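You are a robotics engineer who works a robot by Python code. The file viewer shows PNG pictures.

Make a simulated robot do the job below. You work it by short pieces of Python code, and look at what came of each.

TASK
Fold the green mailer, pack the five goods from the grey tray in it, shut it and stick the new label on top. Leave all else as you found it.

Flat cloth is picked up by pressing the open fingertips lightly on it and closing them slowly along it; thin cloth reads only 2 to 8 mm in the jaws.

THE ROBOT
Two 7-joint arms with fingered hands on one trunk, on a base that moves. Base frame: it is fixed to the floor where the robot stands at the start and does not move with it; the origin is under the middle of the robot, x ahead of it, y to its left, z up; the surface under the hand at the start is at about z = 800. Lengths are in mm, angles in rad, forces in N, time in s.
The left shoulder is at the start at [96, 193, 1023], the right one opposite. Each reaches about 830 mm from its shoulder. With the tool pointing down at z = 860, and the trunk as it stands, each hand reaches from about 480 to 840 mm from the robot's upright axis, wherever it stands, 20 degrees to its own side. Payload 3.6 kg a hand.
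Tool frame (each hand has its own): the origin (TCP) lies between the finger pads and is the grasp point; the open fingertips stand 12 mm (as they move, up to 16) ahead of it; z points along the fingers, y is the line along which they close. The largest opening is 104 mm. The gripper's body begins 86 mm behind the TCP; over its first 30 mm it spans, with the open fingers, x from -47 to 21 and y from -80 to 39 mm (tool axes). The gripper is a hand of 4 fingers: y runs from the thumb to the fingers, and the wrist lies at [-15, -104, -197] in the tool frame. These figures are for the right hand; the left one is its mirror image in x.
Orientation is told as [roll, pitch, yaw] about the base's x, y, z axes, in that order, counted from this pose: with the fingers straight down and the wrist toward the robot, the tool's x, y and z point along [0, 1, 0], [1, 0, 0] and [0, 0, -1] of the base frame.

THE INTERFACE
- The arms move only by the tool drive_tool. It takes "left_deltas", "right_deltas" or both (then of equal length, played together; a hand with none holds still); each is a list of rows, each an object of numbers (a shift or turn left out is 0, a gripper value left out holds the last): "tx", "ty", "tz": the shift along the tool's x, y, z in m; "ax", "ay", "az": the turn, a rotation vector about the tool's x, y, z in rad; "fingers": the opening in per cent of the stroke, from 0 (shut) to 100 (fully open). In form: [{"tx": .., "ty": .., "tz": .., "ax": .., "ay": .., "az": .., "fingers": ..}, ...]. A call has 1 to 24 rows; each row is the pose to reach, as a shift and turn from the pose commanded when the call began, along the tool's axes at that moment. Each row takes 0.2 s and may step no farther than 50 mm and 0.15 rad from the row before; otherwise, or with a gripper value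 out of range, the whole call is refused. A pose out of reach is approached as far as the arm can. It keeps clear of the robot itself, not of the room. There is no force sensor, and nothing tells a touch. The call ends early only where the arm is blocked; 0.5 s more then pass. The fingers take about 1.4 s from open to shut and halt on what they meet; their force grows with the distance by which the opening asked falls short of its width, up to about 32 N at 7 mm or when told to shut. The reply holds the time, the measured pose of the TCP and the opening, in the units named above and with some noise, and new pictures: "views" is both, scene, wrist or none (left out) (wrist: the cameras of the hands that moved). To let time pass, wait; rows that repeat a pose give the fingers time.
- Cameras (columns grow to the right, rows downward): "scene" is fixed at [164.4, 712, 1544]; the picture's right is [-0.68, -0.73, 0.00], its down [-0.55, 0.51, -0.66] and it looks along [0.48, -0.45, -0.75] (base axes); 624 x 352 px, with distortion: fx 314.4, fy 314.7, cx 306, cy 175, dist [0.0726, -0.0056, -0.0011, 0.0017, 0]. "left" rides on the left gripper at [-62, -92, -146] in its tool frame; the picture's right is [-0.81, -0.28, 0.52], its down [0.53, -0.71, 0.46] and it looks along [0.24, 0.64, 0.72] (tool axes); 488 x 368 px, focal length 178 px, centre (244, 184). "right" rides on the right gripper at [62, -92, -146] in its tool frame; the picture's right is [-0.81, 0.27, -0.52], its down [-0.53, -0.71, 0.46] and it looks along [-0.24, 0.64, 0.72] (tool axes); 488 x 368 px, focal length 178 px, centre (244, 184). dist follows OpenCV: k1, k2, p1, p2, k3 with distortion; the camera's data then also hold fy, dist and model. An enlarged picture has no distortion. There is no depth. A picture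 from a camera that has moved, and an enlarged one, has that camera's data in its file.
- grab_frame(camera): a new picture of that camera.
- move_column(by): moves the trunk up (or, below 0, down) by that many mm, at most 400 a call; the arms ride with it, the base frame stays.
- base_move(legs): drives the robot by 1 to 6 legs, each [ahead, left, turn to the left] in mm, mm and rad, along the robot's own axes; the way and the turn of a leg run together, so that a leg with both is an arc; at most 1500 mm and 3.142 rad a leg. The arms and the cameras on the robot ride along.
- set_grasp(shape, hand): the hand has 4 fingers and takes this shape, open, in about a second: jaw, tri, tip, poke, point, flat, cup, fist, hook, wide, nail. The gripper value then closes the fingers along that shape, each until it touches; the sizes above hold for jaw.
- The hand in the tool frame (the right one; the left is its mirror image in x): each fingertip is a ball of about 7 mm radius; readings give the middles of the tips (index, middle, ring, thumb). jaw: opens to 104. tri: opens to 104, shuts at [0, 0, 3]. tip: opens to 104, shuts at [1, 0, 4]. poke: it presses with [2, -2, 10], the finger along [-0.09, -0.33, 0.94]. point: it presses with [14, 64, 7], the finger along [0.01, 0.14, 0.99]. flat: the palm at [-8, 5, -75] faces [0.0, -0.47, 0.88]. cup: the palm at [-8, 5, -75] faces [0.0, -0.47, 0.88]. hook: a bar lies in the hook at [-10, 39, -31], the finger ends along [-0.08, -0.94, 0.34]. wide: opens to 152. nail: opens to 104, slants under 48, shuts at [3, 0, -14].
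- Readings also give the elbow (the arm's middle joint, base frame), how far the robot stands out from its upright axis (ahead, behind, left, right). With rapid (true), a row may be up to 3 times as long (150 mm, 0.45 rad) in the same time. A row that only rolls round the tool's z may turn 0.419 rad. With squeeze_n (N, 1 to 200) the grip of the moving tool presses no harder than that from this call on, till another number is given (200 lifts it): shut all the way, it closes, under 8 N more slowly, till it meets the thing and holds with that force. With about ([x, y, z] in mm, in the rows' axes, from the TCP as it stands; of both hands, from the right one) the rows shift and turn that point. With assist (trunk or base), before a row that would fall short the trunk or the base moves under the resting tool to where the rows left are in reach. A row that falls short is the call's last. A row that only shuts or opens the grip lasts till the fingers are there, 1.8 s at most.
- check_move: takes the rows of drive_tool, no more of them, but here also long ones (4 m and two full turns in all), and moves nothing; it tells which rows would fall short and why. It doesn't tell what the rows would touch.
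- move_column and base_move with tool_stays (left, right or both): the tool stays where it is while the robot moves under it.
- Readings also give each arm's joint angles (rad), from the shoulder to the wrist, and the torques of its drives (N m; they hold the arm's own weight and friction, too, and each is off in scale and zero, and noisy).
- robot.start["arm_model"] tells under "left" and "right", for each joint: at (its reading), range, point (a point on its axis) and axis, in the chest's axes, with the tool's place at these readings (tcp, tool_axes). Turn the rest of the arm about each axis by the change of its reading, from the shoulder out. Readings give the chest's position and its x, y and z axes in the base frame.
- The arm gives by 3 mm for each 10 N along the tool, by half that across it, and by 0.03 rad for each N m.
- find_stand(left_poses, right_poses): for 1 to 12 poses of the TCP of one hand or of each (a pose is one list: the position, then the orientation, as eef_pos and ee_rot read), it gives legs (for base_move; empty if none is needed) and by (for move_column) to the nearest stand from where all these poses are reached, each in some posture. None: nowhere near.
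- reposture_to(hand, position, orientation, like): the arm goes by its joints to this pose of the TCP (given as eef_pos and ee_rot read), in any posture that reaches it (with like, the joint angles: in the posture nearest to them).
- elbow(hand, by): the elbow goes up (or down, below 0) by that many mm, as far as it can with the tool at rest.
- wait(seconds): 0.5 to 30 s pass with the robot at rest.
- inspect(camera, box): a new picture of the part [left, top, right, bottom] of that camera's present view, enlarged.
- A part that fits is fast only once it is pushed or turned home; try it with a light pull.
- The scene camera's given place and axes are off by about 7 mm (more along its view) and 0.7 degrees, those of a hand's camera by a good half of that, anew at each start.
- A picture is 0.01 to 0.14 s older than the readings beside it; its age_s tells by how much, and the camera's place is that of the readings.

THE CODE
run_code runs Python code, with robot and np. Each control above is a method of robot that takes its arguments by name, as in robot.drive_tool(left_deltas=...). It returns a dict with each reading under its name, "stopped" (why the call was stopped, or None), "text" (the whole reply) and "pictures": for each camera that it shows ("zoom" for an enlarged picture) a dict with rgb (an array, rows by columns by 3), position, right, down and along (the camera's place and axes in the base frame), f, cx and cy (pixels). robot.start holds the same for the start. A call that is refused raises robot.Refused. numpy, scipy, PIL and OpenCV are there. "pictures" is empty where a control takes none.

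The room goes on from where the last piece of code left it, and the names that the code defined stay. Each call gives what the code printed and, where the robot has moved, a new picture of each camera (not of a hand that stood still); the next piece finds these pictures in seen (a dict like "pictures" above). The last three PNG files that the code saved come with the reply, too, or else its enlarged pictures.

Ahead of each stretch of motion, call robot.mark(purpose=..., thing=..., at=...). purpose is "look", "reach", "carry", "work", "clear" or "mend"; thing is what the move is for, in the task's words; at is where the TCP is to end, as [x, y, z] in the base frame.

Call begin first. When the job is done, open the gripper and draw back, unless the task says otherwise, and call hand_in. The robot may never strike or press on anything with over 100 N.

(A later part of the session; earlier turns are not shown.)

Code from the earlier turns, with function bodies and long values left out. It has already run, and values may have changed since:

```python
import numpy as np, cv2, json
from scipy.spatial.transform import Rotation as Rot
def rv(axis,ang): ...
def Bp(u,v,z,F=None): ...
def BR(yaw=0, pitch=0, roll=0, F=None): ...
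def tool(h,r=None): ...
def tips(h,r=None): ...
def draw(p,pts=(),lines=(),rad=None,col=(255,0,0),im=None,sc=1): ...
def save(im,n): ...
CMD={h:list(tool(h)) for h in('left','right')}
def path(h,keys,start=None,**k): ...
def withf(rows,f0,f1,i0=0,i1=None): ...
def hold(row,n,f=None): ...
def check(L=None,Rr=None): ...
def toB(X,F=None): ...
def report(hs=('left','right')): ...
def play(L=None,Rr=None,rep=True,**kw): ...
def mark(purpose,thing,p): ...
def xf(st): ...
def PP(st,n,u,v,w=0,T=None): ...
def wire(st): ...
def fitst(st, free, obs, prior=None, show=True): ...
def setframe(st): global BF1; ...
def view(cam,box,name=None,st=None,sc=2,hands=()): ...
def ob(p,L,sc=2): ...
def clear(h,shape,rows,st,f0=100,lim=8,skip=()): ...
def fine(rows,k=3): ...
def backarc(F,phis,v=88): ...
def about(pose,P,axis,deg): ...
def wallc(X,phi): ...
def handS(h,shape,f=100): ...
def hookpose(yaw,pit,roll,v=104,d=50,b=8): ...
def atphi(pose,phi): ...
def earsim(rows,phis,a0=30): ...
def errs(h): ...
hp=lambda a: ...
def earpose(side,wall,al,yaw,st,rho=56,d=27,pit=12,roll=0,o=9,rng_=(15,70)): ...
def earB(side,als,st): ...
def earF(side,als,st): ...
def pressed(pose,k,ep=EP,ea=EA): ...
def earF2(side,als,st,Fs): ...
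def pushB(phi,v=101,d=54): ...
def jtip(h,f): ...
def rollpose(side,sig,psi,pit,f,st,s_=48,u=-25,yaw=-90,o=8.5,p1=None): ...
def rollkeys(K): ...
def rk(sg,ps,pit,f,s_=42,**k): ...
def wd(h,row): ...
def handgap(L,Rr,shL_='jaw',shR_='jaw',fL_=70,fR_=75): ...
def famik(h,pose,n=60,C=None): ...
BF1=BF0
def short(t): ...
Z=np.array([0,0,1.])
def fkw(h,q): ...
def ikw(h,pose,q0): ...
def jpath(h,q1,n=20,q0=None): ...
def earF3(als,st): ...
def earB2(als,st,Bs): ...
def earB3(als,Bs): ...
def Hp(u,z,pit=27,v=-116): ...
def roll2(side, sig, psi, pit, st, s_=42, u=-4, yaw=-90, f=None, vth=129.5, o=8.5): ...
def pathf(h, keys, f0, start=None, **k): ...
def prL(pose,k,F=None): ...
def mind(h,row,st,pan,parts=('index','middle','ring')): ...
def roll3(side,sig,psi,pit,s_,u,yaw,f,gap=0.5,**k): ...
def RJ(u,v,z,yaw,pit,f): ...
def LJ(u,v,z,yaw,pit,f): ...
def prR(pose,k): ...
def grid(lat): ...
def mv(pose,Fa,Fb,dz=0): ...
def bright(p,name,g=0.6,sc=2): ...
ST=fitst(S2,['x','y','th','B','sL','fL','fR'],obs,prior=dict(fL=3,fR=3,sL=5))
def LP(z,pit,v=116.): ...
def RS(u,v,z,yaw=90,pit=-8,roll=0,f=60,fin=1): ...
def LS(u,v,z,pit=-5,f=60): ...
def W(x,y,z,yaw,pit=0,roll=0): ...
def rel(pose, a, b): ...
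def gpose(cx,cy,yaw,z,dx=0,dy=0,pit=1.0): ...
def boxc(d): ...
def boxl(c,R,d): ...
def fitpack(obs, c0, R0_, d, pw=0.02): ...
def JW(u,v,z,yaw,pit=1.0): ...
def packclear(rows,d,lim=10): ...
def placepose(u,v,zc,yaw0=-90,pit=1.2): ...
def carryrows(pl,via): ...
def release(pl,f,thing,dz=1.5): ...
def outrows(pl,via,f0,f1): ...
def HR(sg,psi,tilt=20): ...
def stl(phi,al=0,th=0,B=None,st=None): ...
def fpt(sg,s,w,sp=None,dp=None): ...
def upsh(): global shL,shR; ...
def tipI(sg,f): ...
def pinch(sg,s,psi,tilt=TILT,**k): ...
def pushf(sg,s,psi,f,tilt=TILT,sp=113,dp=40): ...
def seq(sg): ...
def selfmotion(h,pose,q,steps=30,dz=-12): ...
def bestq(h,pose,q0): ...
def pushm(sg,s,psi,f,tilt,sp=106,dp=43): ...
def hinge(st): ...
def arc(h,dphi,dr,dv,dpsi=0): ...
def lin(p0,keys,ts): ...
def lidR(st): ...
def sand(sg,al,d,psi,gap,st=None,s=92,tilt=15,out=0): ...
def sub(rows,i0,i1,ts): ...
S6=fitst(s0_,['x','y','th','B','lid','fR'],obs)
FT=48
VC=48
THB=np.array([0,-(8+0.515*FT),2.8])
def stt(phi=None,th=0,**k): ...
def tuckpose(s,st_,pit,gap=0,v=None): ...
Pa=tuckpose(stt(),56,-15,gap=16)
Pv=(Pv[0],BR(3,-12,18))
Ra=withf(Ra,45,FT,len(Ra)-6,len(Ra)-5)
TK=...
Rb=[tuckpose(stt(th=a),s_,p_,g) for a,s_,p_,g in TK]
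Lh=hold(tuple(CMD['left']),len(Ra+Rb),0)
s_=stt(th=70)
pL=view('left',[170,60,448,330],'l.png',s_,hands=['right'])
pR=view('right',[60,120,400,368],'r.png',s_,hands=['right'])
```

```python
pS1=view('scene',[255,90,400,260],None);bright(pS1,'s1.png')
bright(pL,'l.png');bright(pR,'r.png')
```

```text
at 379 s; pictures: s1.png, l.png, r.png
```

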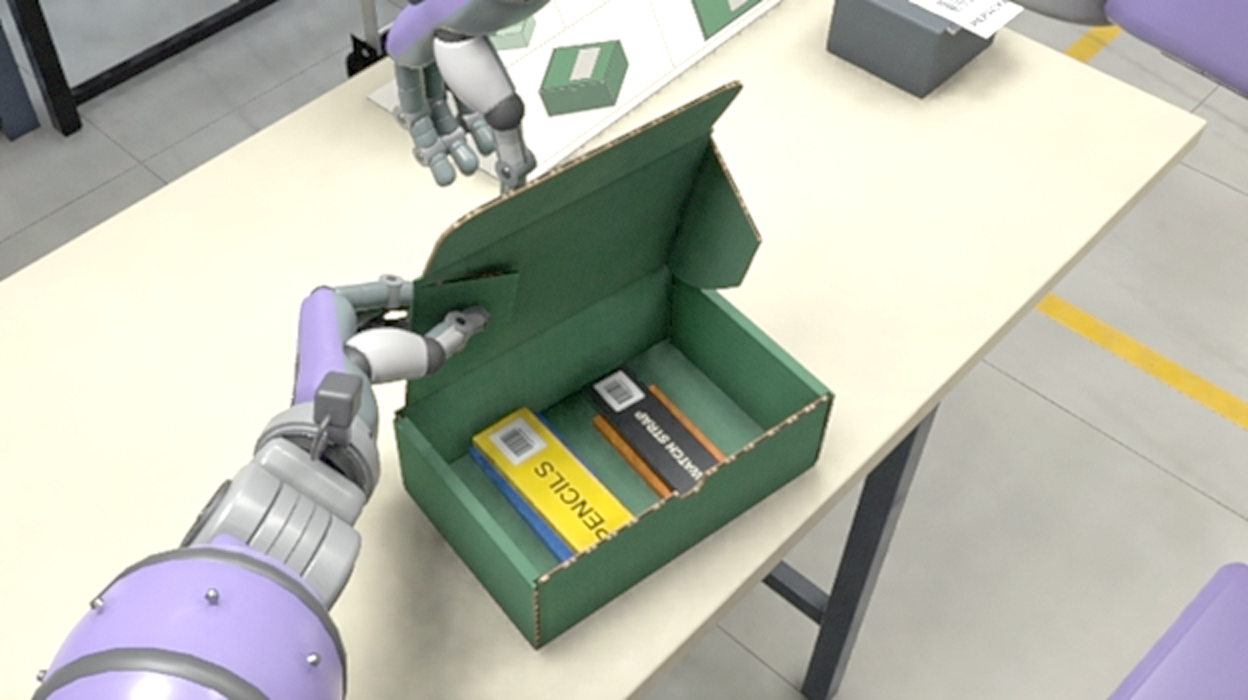

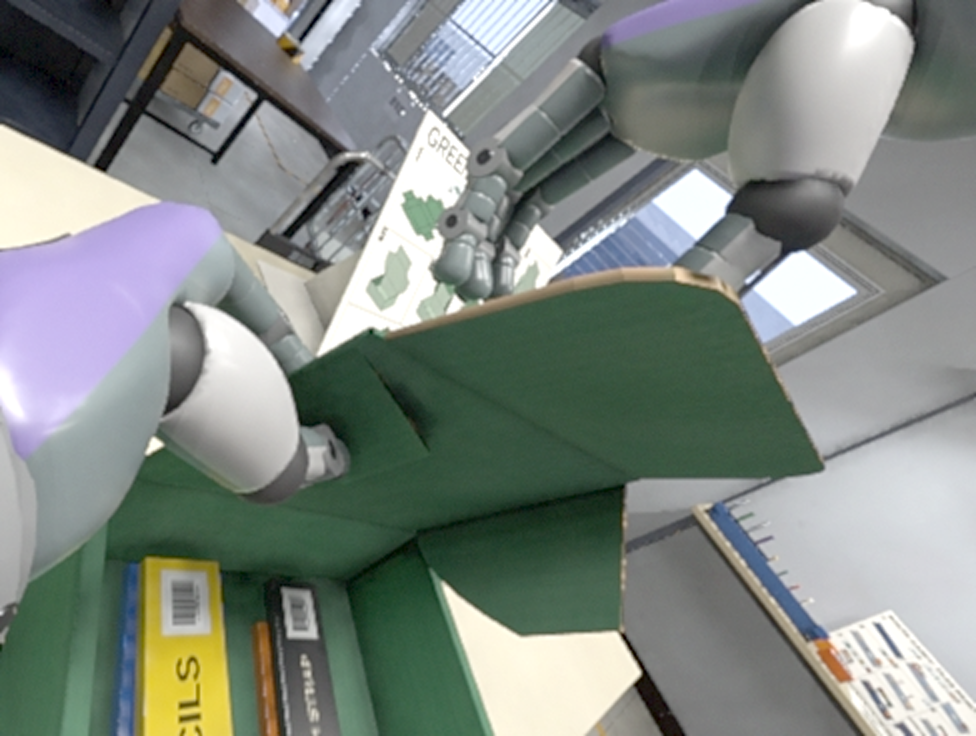

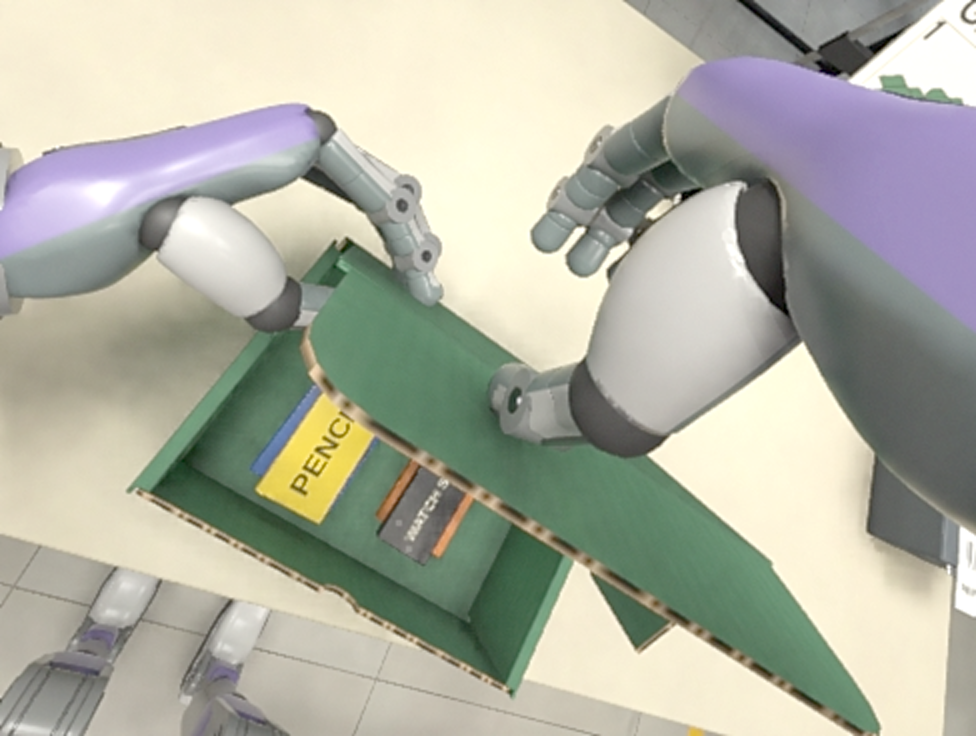

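```python
obs=ob(pS1,[(831,396,'sR',-77.5,-199.3),(815,461,'sR',-77.5,-120),(667,337,'base',76.5,-113),(414,282,'lid',303,110),(759,240,'fR',272.3,-178),(739,286,'fR',220.4,-178),(536,586,'sL',-77.5,199.3),(537,646,'sL',-77.5,120),(404,482,'sL',77.5,120),(712,133,'lid',303,-110),(739,83,'tuck',372,-94)])\
 +ob(pL,[(371,330,'lid',303,110),(628,480,'lid',303,-110),(621,630,'fR',272.3,-178),(521,634,'fR',220.4,-178),(417,532,'lid',154,-110),(347,583,'base',76.5,-113),(824,465,'tuck',372,-94),(735,297,'tuck',375,83)])\
 +ob(pR,[(340,260,'lid',303,110),(772,563,'lid',303,-110),(132,490,'sL',-77.5,199.3),(513,692,'sR',-77.5,-199.3),(470,620,'base',-76.5,-113),(640,652,'fR',220.4,-178)])
s0_=stt(75,30);s0_.update(x=535,th=-9)
S7=fitst(s0_,['x','y','th','B','lid','fR','tuck','ry','rx','z'],obs,prior={'ry':2,'rx':2,'z':3})
print('phi',180-S7['B']-S7['lid'])
T=xf(S7)['tuck'];print('R thumb in tuck',((tips('right')-T[1])@T[0]-[302.5,0,0]).round(1))
T=xf(S7)['lid'];print('L tips in lid',((tips('left')-T[1])@T[0]-[154,0,0]).round(1))
save(draw(pS1,lines=wire(S7),sc=2,col=(255,0,255)),'s1.png');save(draw(pL,lines=wire(S7),sc=2,col=(255,0,255)),'l.png')
```

```text
{'x': 525.9, 'y': 314.6, 'th': -6.9, 'B': 89.1, 'lid': 11.9, 'fR': 89.5, 'tuck': 15.5, 'ry': -0.4, 'rx': -0.6, 'z': 800.1} res [ 2.6  1.5  1.9  1.   9.3  9.5  1.2  1.3  2.7  4.3  1.6  1.9  5.6  5.1  6.6  2.   4.9  2.9  1.5  1.   0.8  1.   2.1  3.5 30.6]
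phi 78.9553698142621
R thumb in tuck [[ -8.1  55.  -50.1]
 [ -8.4  38.  -52.3]
 [ -6.6  22.3 -56. ]
 [ 34.9  43.7  -9.8]]
L tips in lid [[98.4 71.2 -5.6]
 [85.5 75.3 -6.1]
 [68.3 80.4 -5.6]
 [95.9 71.6 12. ]]
at 379 s; pictures: s1.png, l.png
```

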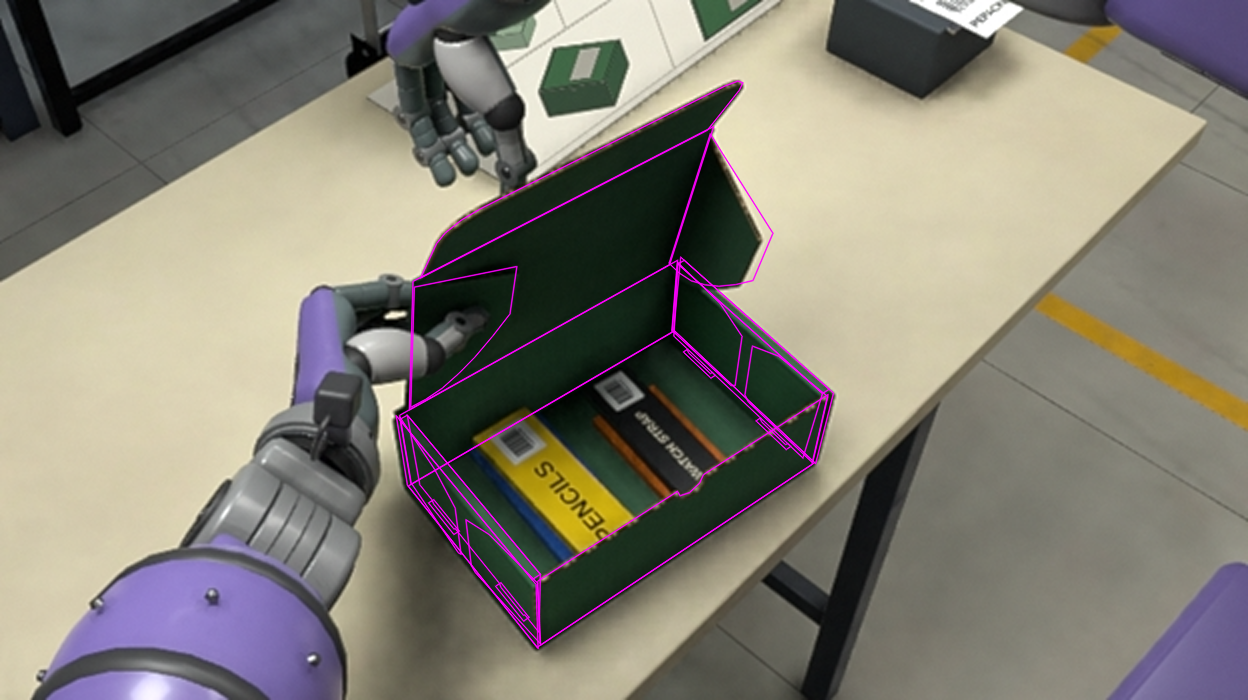

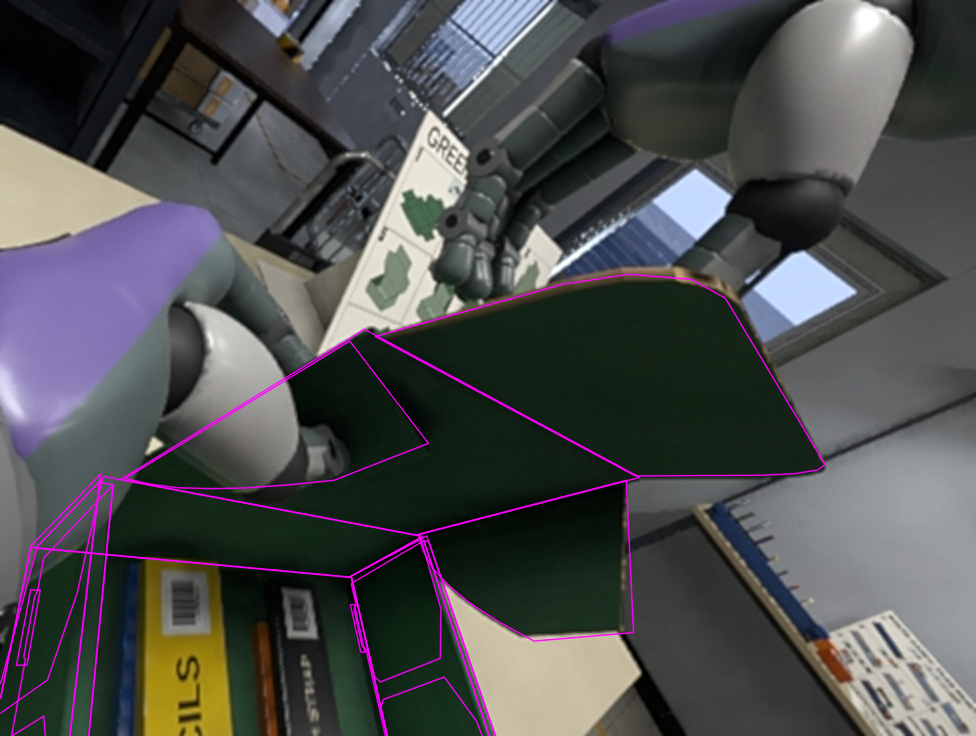

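```python
S7=fitst(S7,['x','y','th','B','lid','fR','tuck'],obs[:-1],show=False);S7.update(rx=0,ry=0,z=802.3)
S7=fitst(S7,['x','y','th','B','lid','fR','tuck'],obs[:-1])
ST.update(S7);setframe(ST);ph0=180-ST['B']-ST['lid'];print(ph0)
H0=hinge(ST);VV=BF1[2].copy()
pL0,RL0=CMD['left'];Rl,tl=xf(ST)['lid']
print('L tcp in lid',((pL0-tl)@Rl-[154,0,0]).round(1),'ypr',np.degrees(Rot.from_matrix(HR(1,0,15).T@RL0).as_rotvec()).round(1))
# left: target = pinch centre on the lid at phi 95, pressed 9 mm toward the hinge
s1=stt(95,12,B=87)
Lp=tool('left')[0];loc=(Lp-tl)@Rl
def lpose(s,press):
    R1,t1=xf(s)['lid'];return t1+R1@np.array([loc[0]-press,loc[1],0.8]),rv([0,0,1],np.radians(-4))@RL0,None
L=[(pL0-4*Z,RL0,None)]+[lpose(stt(p_,12,B=b_),pr) for p_,b_,pr in((ph0+3,ST['B'],7),(ph0+7,88,9),(ph0+11,87.5,9),(93.5,87,9),(95,87,9))]
L[1]=(L[1][0],RL0,None);L[2]=(L[2][0],rv([0,0,1],np.radians(-1.5))@RL0,None);L[3]=(L[3][0],rv([0,0,1],np.radians(-3))@RL0,None)
VC=50
Pa=tuckpose(s1,60,-15,gap=7)
Rr=path('right',[tuckpose(stt(ph0+10,12),52,-16,gap=10),Pa],v=24,n=6,e0=1,blend=15)
print([toB(r[0]).round().tolist() for r in L],[toB(r[0]).round().tolist() for r in Rr])
print(check(L,Rr))
```

```text
{'x': 525.2, 'y': 316.2, 'th': -6.8, 'B': 86.3, 'lid': 16.9, 'fR': 97.1, 'tuck': 13.2} res [3.1 1.7 1.3 1.6 0.6 0.3 2.7 0.8 1.9 4.1 1.8 0.5 5.3 0.2 1.2 2.8 4.8 3.  0.4 1.  1.3 0.9 2.7 4.5]
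76.85071542765408
L tcp in lid [94.5 76.8 -2.3] ypr [-4.  -0.4 -4.5]
[[62.0, 77.0, 168.0], [65.0, 73.0, 167.0], [69.0, 73.0, 166.0], [76.0, 73.0, 167.0], [85.0, 73.0, 167.0], [87.0, 73.0, 167.0]] [[75.0, 49.0, 256.0], [89.0, 50.0, 264.0], [103.0, 50.0, 272.0], [118.0, 50.0, 279.0], [130.0, 50.0, 282.0], [134.0, 50.0, 283.0]]
every row is in reach
at 379 s; pictures: scene
```

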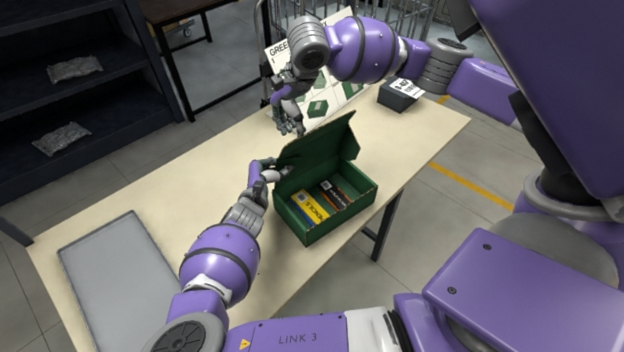

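```python
mark('mend','lid of the mailer',L[-1][0]);play(L,Rr)
pS=view('scene',[240,60,400,260],'s.png',s1,hands=['right'])
pL=view('left',[130,40,448,350],'l.png',s1,hands=['right'])
pR=view('right',[60,120,400,368],'r.png',s1,hands=['right'])
```

```text
left tcpB [ 88.5  75.1 171.1] err [1.3 1.6 4.4] [-0.011 -0.009  0.001] gap 5.6 tips [[-7.3, 6.6, 2.8], [10.9, 6.8, 2.7], [28.0, 7.0, -0.4], [-2.1, -10.7, 2.4]]
   tipsB [[95.5, 70.7, 177.2], [94.8, 75.2, 159.6], [94.1, 82.4, 143.8], [77.9, 72.0, 173.0]]
   q [1.883, 0.834, -1.962, 1.532, 0.66, 0.377, 2.182] tau [10.99, -2.8, 3.34, -1.46, -0.33, -0.82, -0.31] elbowB [-236.  393.  350.]
right tcpB [132.8  49.  283.5] err [-1.4 -0.8  0.2] [-0.002  0.008  0.003] gap 51.6 tips [[6.2, 31.7, 4.1], [-11.0, 31.8, 3.1], [-26.8, 31.6, -0.3], [0.0, -35.4, 2.3]]
   tipsB [[162.2, 55.3, 271.1], [162.6, 38.1, 272.1], [163.4, 22.3, 275.4], [98.1, 48.9, 290.7]]
   q [2.075, 0.063, -1.239, 0.979, 1.101, -1.665, 0.953] tau [27.61, -0.72, 8.21, 1.2, -0.1, 0.51, -0.05] elbowB [ -83. -186.  416.]
t 380.8 chest [88.5, 326.2, 1201.7]
at 381 s; pictures: scene, right, left, s.png, l.png, r.png
```

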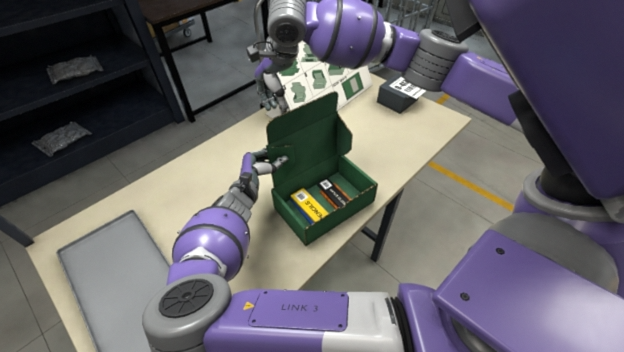

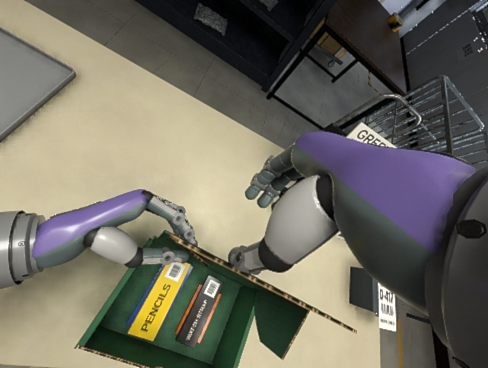

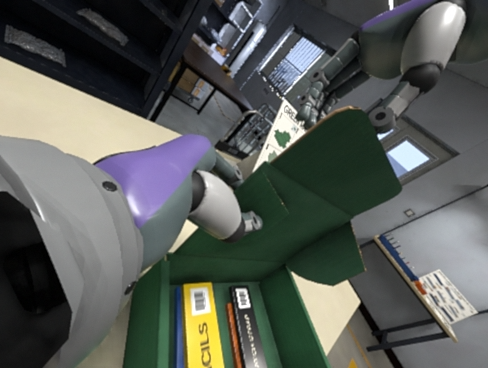

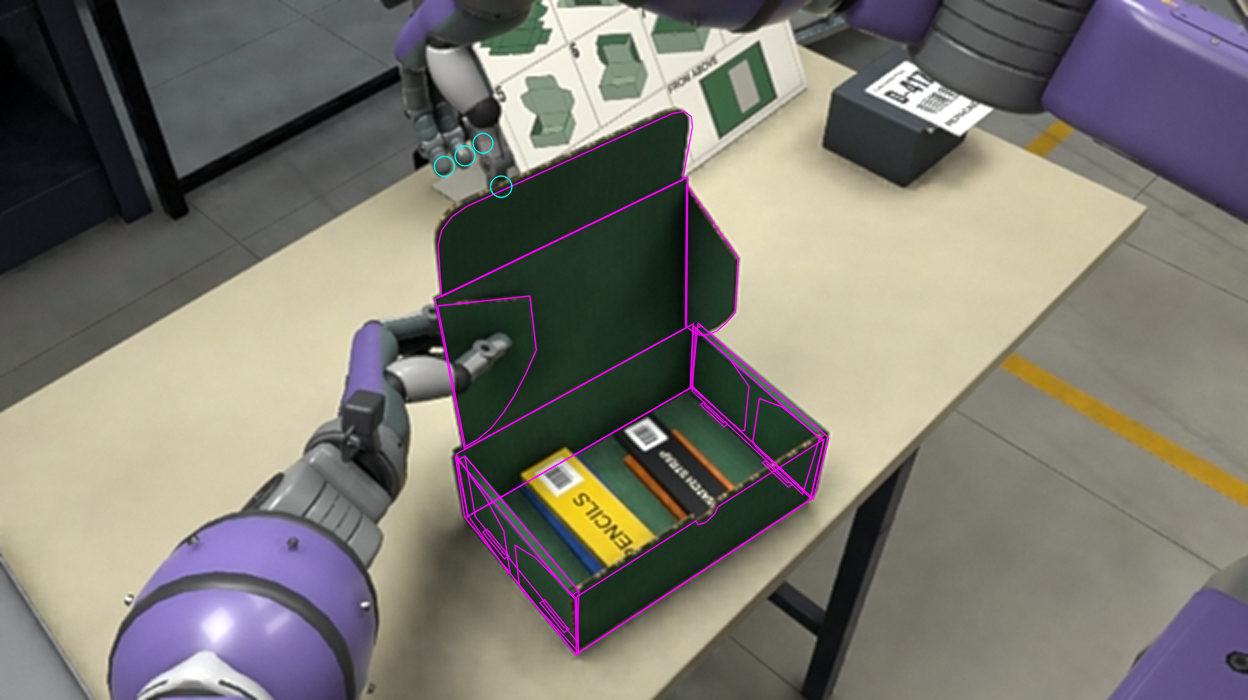

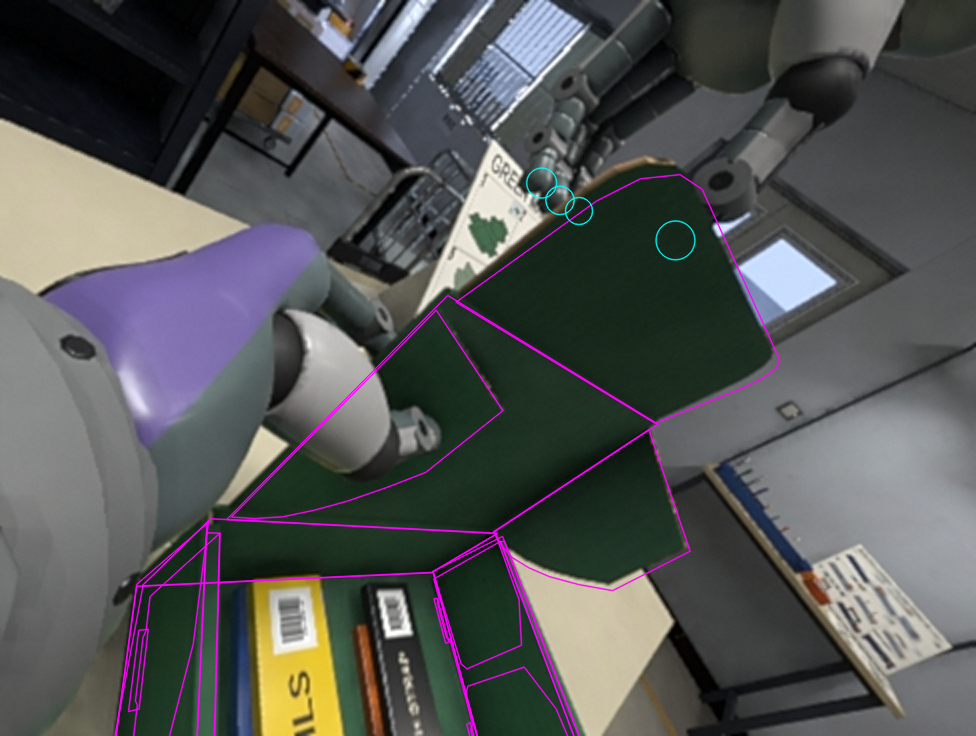

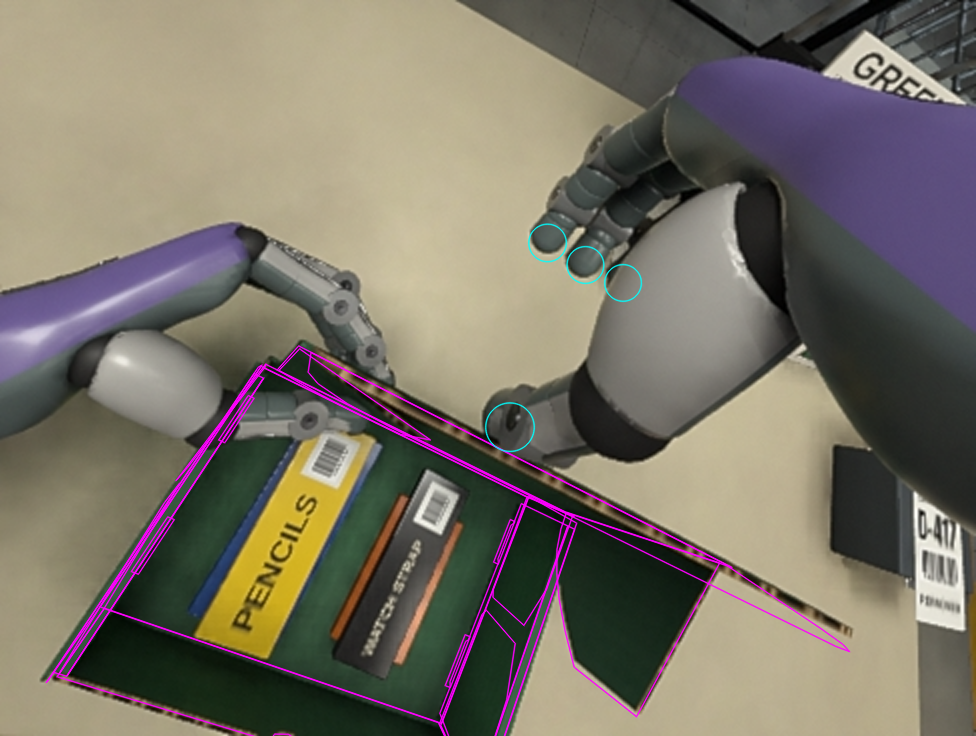

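```python
ST.update(B=86,lid=-1,tuck=8,x=ST['x']+1)
setframe(ST)
FT=58;THB=np.array([0,-(8+0.515*FT),2.8]);MID=np.array([-11,7+0.52*FT,4.0])
TK=[(94.5,10,60,-15),(93.5,20,60,-16),(92.5,33,60,-17),(92,47,60,-19),(91.5,58,60,-20),(91.5,64,60,-21)]
Rb=[tuckpose(stt(ph,a),s_,p_) for ph,a,s_,p_ in TK];Rb[0]=Rb[0][:2]+(FT,)
L=[(CMD['left'][0]-2.5*Z,CMD['left'][1],None)]
assert 'short' not in check(L,Rb)
mark('work','front tuck of the mailer lid',Rb[-1][0]);play(L,Rb)
s_=stt(91.5,58)
pS=view('scene',[240,70,400,260],'s.png',s_,hands=['right'])
pL=view('left',[130,60,448,350],'l.png',s_,hands=['right'])
pR=view('right',[60,120,400,368],'r.png',s_,hands=['right'])
```

```text
left tcpB [ 87.8  74.2 168.9] err [1.5 0.8 4.7] [-0.006 -0.012 -0.001] gap 5.9 tips [[-5.4, 5.6, 1.9], [12.1, 7.4, 2.4], [28.0, 8.6, -0.4], [-0.6, -10.8, 2.1]]
   tipsB [[93.6, 71.1, 173.4], [94.6, 75.0, 156.3], [95.0, 81.7, 141.5], [77.0, 71.8, 169.4]]
   q [1.89, 0.826, -1.984, 1.527, 0.695, 0.384, 2.152] tau [9.51, -2.06, 3.22, -2.01, -0.26, -1.08, -0.3] elbowB [-238.  389.  356.]
right tcpB [ 73.6  48.8 253.3] err [ 0.5 -1.3  0.8] [-0.002  0.003  0.002] gap 65.7 tips [[5.7, 37.6, 4.4], [-11.3, 36.8, 4.3], [-27.1, 37.7, -0.1], [0.2, -44.4, 2.9]]
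   tipsB [[107.1, 54.5, 235.6], [106.4, 37.5, 236.0], [108.8, 21.7, 239.9], [31.1, 49.0, 266.6]]
   q [2.023, 0.161, -1.293, 1.253, 1.222, -1.728, 1.143] tau [23.59, -0.55, 8.04, 1.04, 0.03, 0.18, -0.07] elbowB [ -82. -215.  404.]
t 382.6 chest [89.2, 327.0, 1203.2]
at 383 s; pictures: scene, right, s.png, l.png, r.png
```

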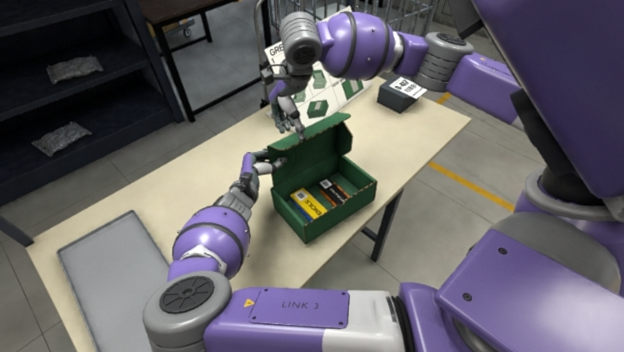

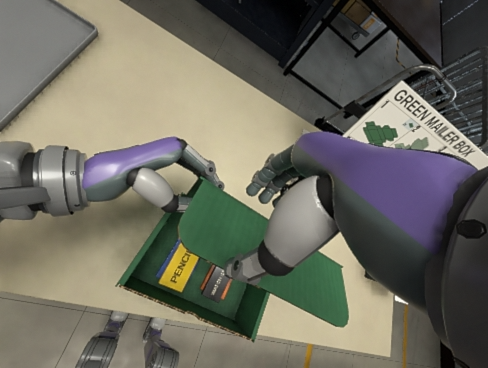

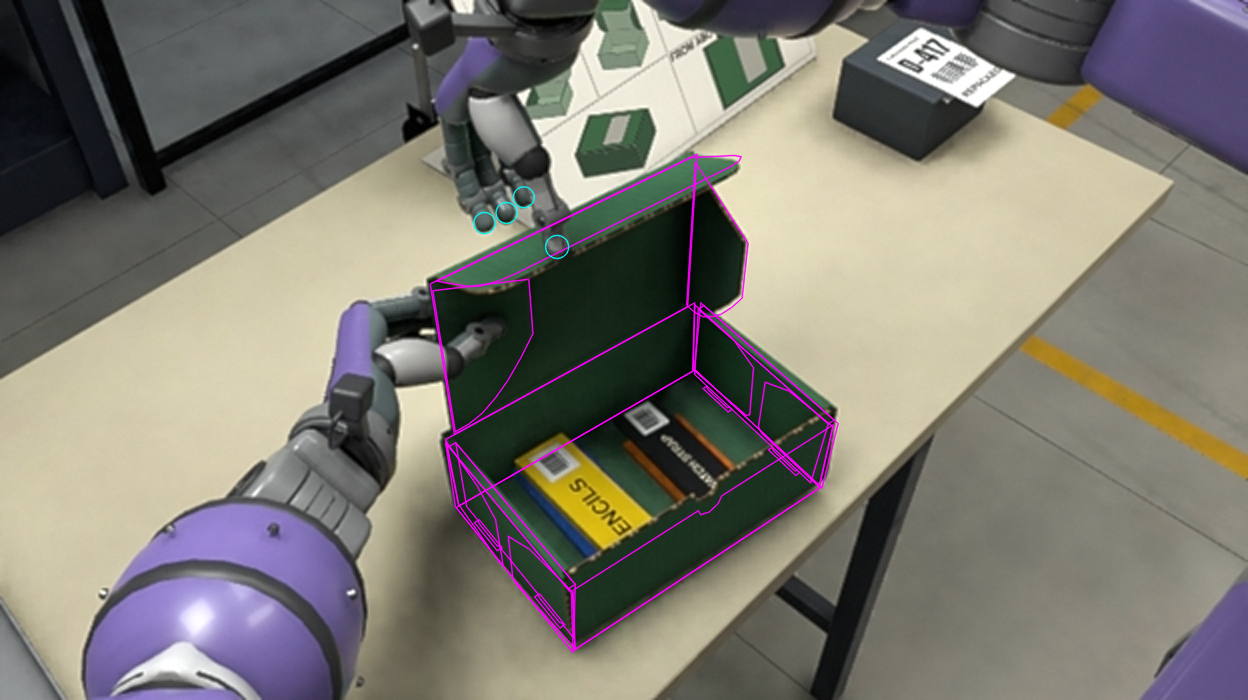

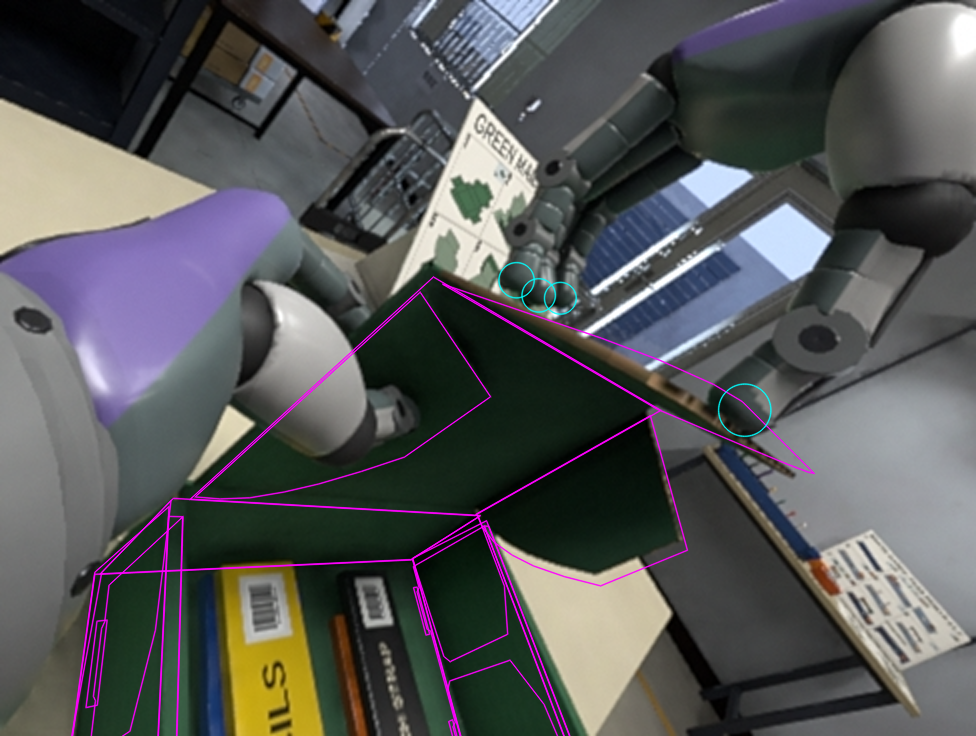

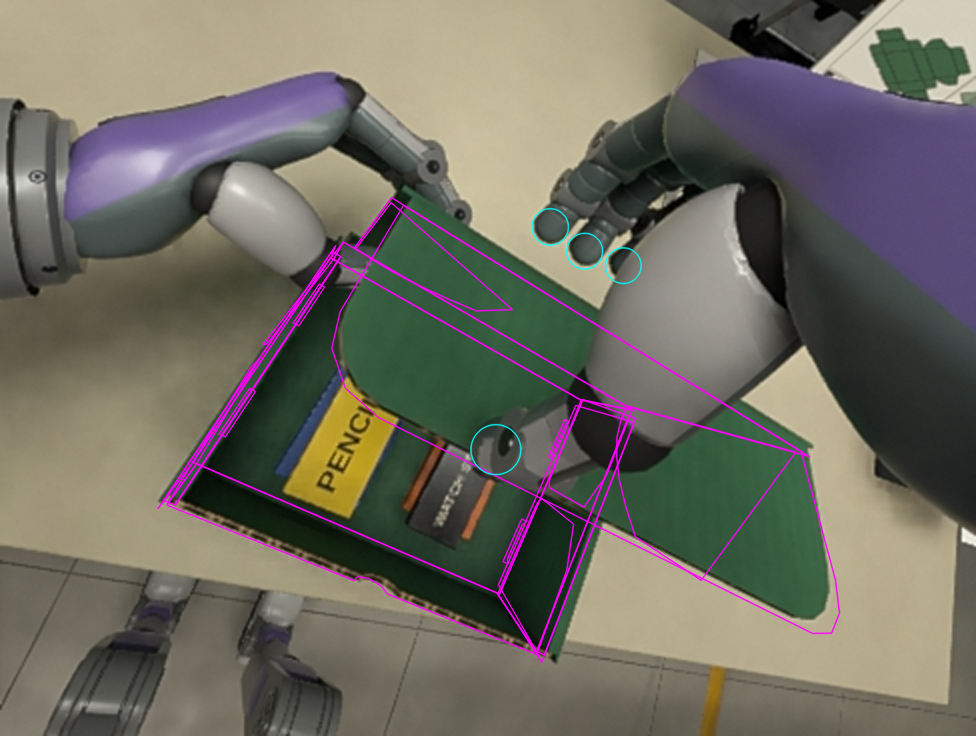

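```python
pS1=view('scene',[255,90,400,260],None);bright(pS1,'s1.png')
bright(pL,'l.png');bright(pR,'r.png')
```

```text
at 383 s; pictures: s1.png, l.png, r.png
```

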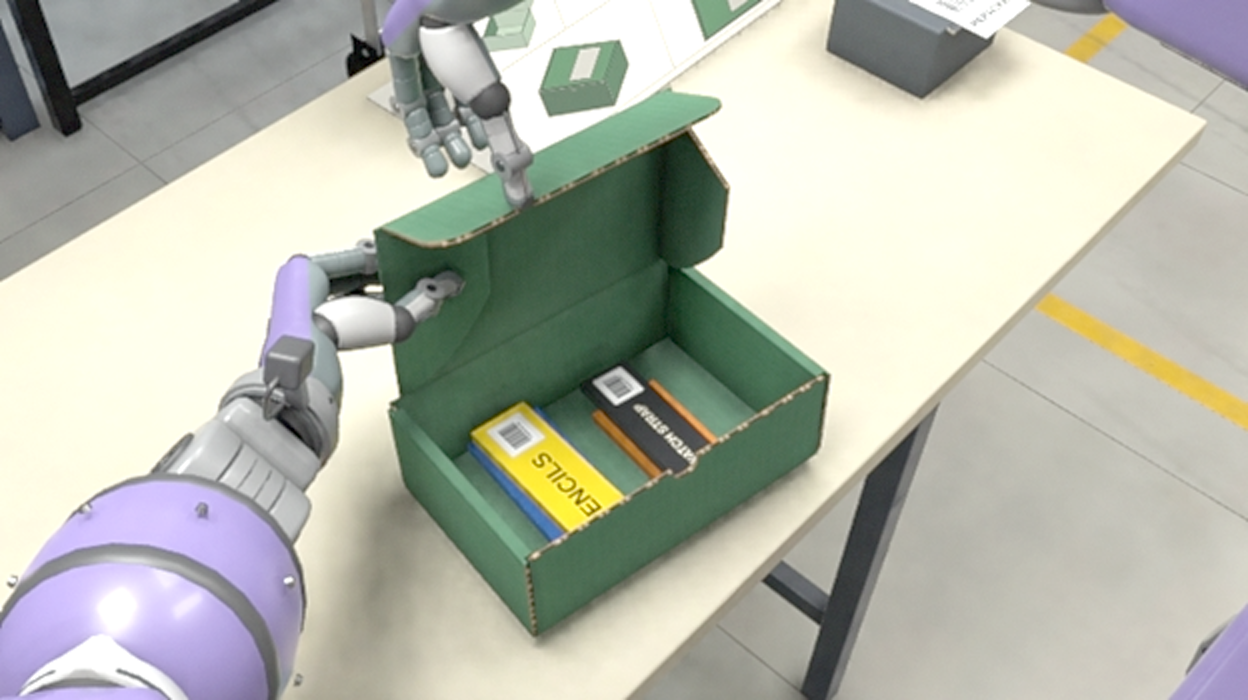

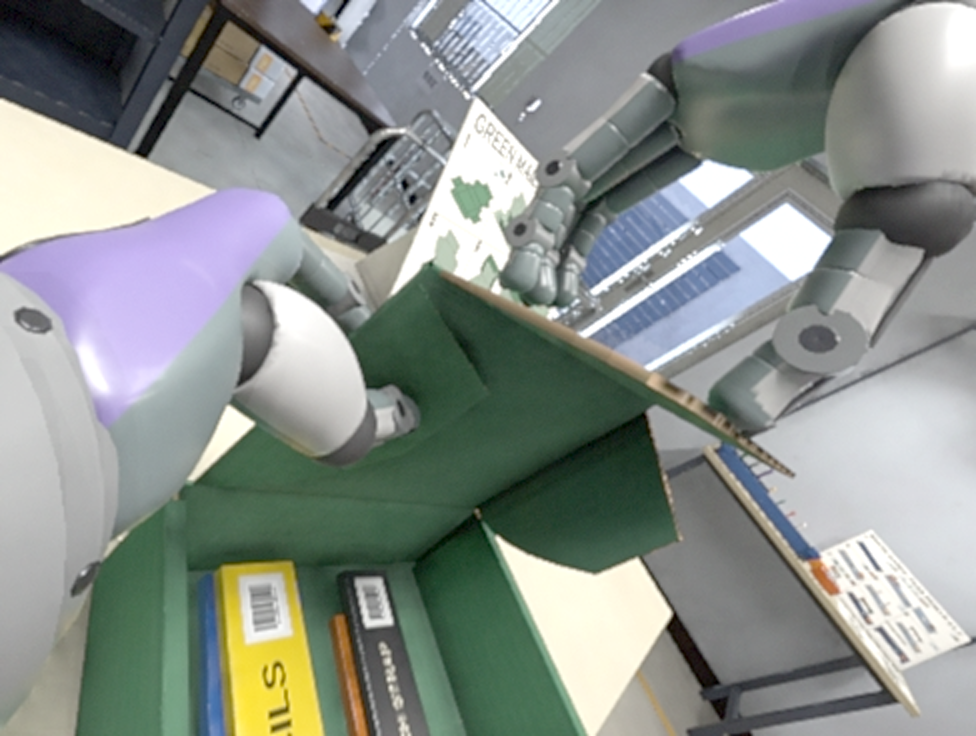

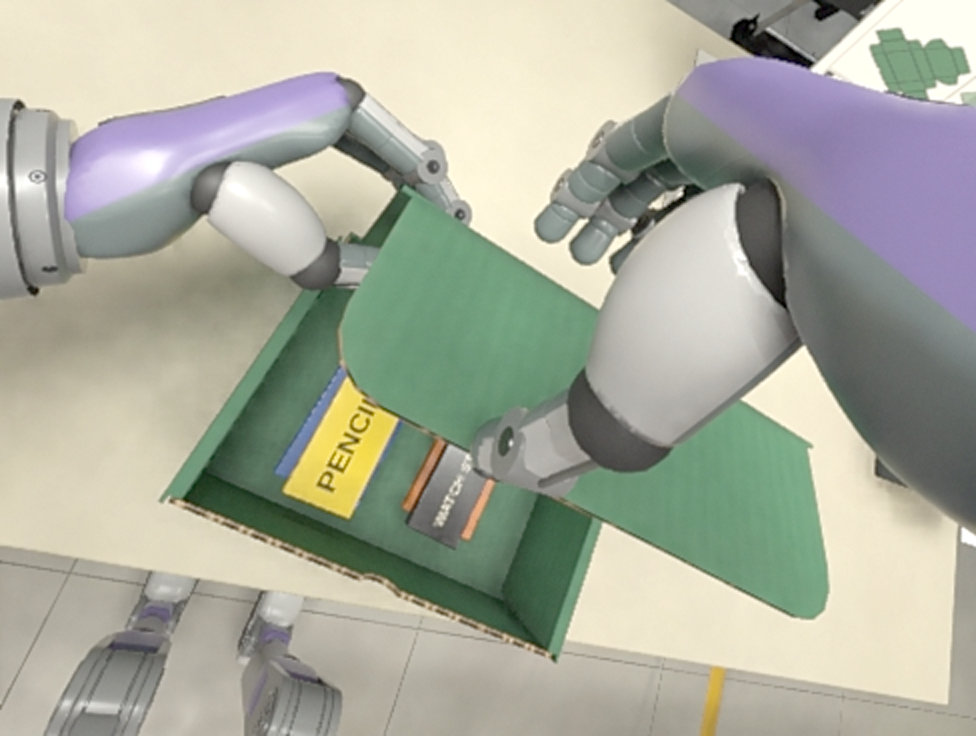

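```python
obs=ob(pS1,[(827,376,'sR',-77.5,-199.3),(818,448,'sR',-77.5,-120),(667,334,'base',76.5,-113),(376,233,'lid',303,110),(727,188,'fR',272.3,-178),(720,247,'fR',220.4,-178),(528,563,'sL',-77.5,199.3),(535,635,'sL',-77.5,120),(405,484,'sL',77.5,120),(392,412,'sL',77.5,199.3),(671,92,'lid',303,-110),(446,244,'tuck',375,83)])\
 +ob(pL,[(430,265,'lid',303,110),(679,540,'fR',272.3,-178),(597,573,'fR',220.4,-178),(476,507,'lid',154,-110),(413,563,'base',76.5,-113)])\
 +ob(pR,[(404,189,'lid',303,110),(811,447,'lid',303,-110),(163,499,'sL',-77.5,199.3),(556,658,'sR',-77.5,-199.3),(503,598,'base',-76.5,-113),(794,617,'tuck',375,-83)])
S8=fitst(stt(92,64),['x','y','th','B','lid','fR','tuck','ry','z'],obs)
print('phi',180-S8['B']-S8['lid']+S8['ry'])
T=xf(S8)['tuck'];print('R tips in tuck',((tips('right')-T[1])@T[0]-[302.5,0,0]).round(1))
T=xf(S8)['lid'];print('R tips in lid',((tips('right')-T[1])@T[0]-[154,0,0]).round(1));print('L tips in lid',((tips('left')-T[1])@T[0]-[154,0,0]).round(1))
print('hinge',toB(hinge(S8)).round(1),'crease',toB(PP(S8,'lid',302.5,50)).round(1),'front bottom',toB(PP(S8,'base',-76.5,0)).round(1),'back bottom',toB(PP(S8,'base',76.5,0)).round(1))
save(draw(pS1,lines=wire(S8),sc=2,col=(255,0,255)),'s1.png')
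```

```text
{'x': 525.9, 'y': 315.9, 'th': -6.9, 'B': 86.4, 'lid': 7.0, 'fR': 96.6, 'tuck': 65.0, 'ry': 4.8, 'z': 808.5} res [ 2.3  2.8  1.3  2.6  1.4  0.2  1.4  0.7  0.2  3.9  3.3 14.9  1.2  0.2  2.3  3.8  5.   1.8  0.8  1.7  2.4  4.5  0.8]
phi 91.45072908127479
R tips in tuck [[-10.5  55.  -14.6]
 [ -9.7  38.  -14.7]
 [-10.3  22.2 -19.2]
 [ 71.3  49.3  -8.6]]
R tips in lid [[157.3  55.  -15.7]
 [157.7  38.  -15. ]
 [161.6  22.2 -17.4]
 [186.3  49.3  61. ]]
L tips in lid [[94.7 71.5 -3.8]
 [77.6 75.4 -5.2]
 [62.9 82.1 -6. ]
 [90.4 72.2 12.7]]
hinge [87.3 -0.4 78.8] crease [ 91.2  49.6 227.2] front bottom [-76.5  -0.1  14.8] back bottom [76.  -0.4  2.1]
at 383 s; pictures: s1.png
```

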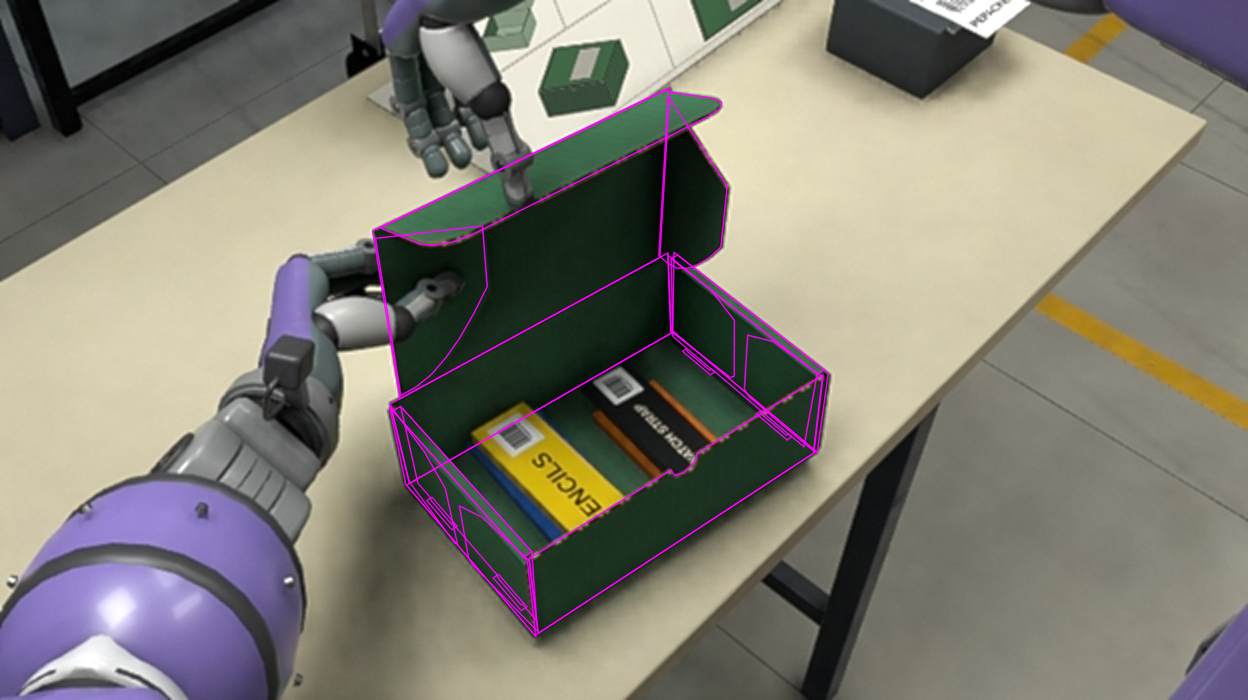

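```python
THB=np.array([0.2,-43.5,2.9])
def st8(th,dl=0):
    s=dict(S8);s['tuck']=th;s['lid']-=dl;return s
TK=[(65,65,0,-21),(68,59,0,-21),(78,58,0,-22),(90,58,0.5,-24),(101,58,1,-26),(109,58,1.5,-27.5),(112,58,1.5,-28)]
Rb=[tuckpose(st8(a,dl),s_,p_,gap=-0.8,v=50.5) for a,s_,dl,p_ in TK]
print(toB(CMD['right'][0]).round(1),[toB(r[0]).round(1).tolist() for r in Rb])
print(handgap(hold(tuple(CMD['left']),len(Rb),3),Rb,fR_=60))
L=hold(tuple(CMD['left']),3)+[(CMD['left'][0]+dz*Z,CMD['left'][1],None) for dz in(1,2.5,4,5)]
assert 'short' not in check(L,Rb)
play(L,Rb)
s_=st8(110,1.5)
pS1=view('scene',[255,90,400,260],None,s_);bright(pS1,'s1.png')
pL=view('left',[130,60,448,350],None);bright(pL,'l.png')
pR=view('right',[60,120,400,368],None);bright(pR,'r.png')
```

```text
[ 72.9  50.  252.5] [[78.1, 50.0, 250.4], [81.8, 50.0, 245.1], [78.0, 50.0, 234.8], [75.7, 50.0, 222.0], [75.6, 50.0, 209.9], [77.0, 50.0, 201.1], [77.4, 50.0, 197.8]]
[51, 47, 37, 24, 14, 8, 6]
left tcpB [ 87.9  72.7 171.5] err [ 1.4 -0.7  2.3] [-0.005 -0.007  0.003] gap 6.5 tips [[-4.8, 9.5, 3.6], [10.1, 8.0, 2.5], [28.0, 8.6, -0.4], [-0.8, -8.9, 1.6]]
   tipsB [[97.6, 68.2, 174.8], [95.3, 72.9, 160.7], [95.0, 80.2, 144.1], [79.0, 70.7, 172.3]]
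   q [1.895, 0.827, -1.984, 1.534, 0.695, 0.37, 2.154] tau [13.05, -1.28, 4.85, 0.23, -0.15, 0.73, -0.15] elbowB [-240.  386.  356.]
right tcpB [ 75.2  50.2 198.7] err [-2.1  0.5  0.9] [0.003 0.012 0.005] gap 62.1 tips [[5.7, 37.6, 4.4], [-11.3, 36.8, 4.3], [-27.1, 37.7, -0.1], [-1.4, -40.1, 3.2]]
   tipsB [[106.1, 56.1, 176.8], [105.5, 39.1, 177.2], [108.5, 23.3, 180.6], [38.5, 48.6, 215.2]]
   q [1.932, 0.112, -1.299, 1.098, 1.239, -1.686, 1.049] tau [22.69, 0.48, 6.13, 0.02, -0.77, 0.95, 0.07] elbowB [ -82. -202.  375.]
t 384.6 chest [89.4, 326.6, 1203.1]
at 385 s; pictures: scene, right, s1.png, l.png, r.png
```

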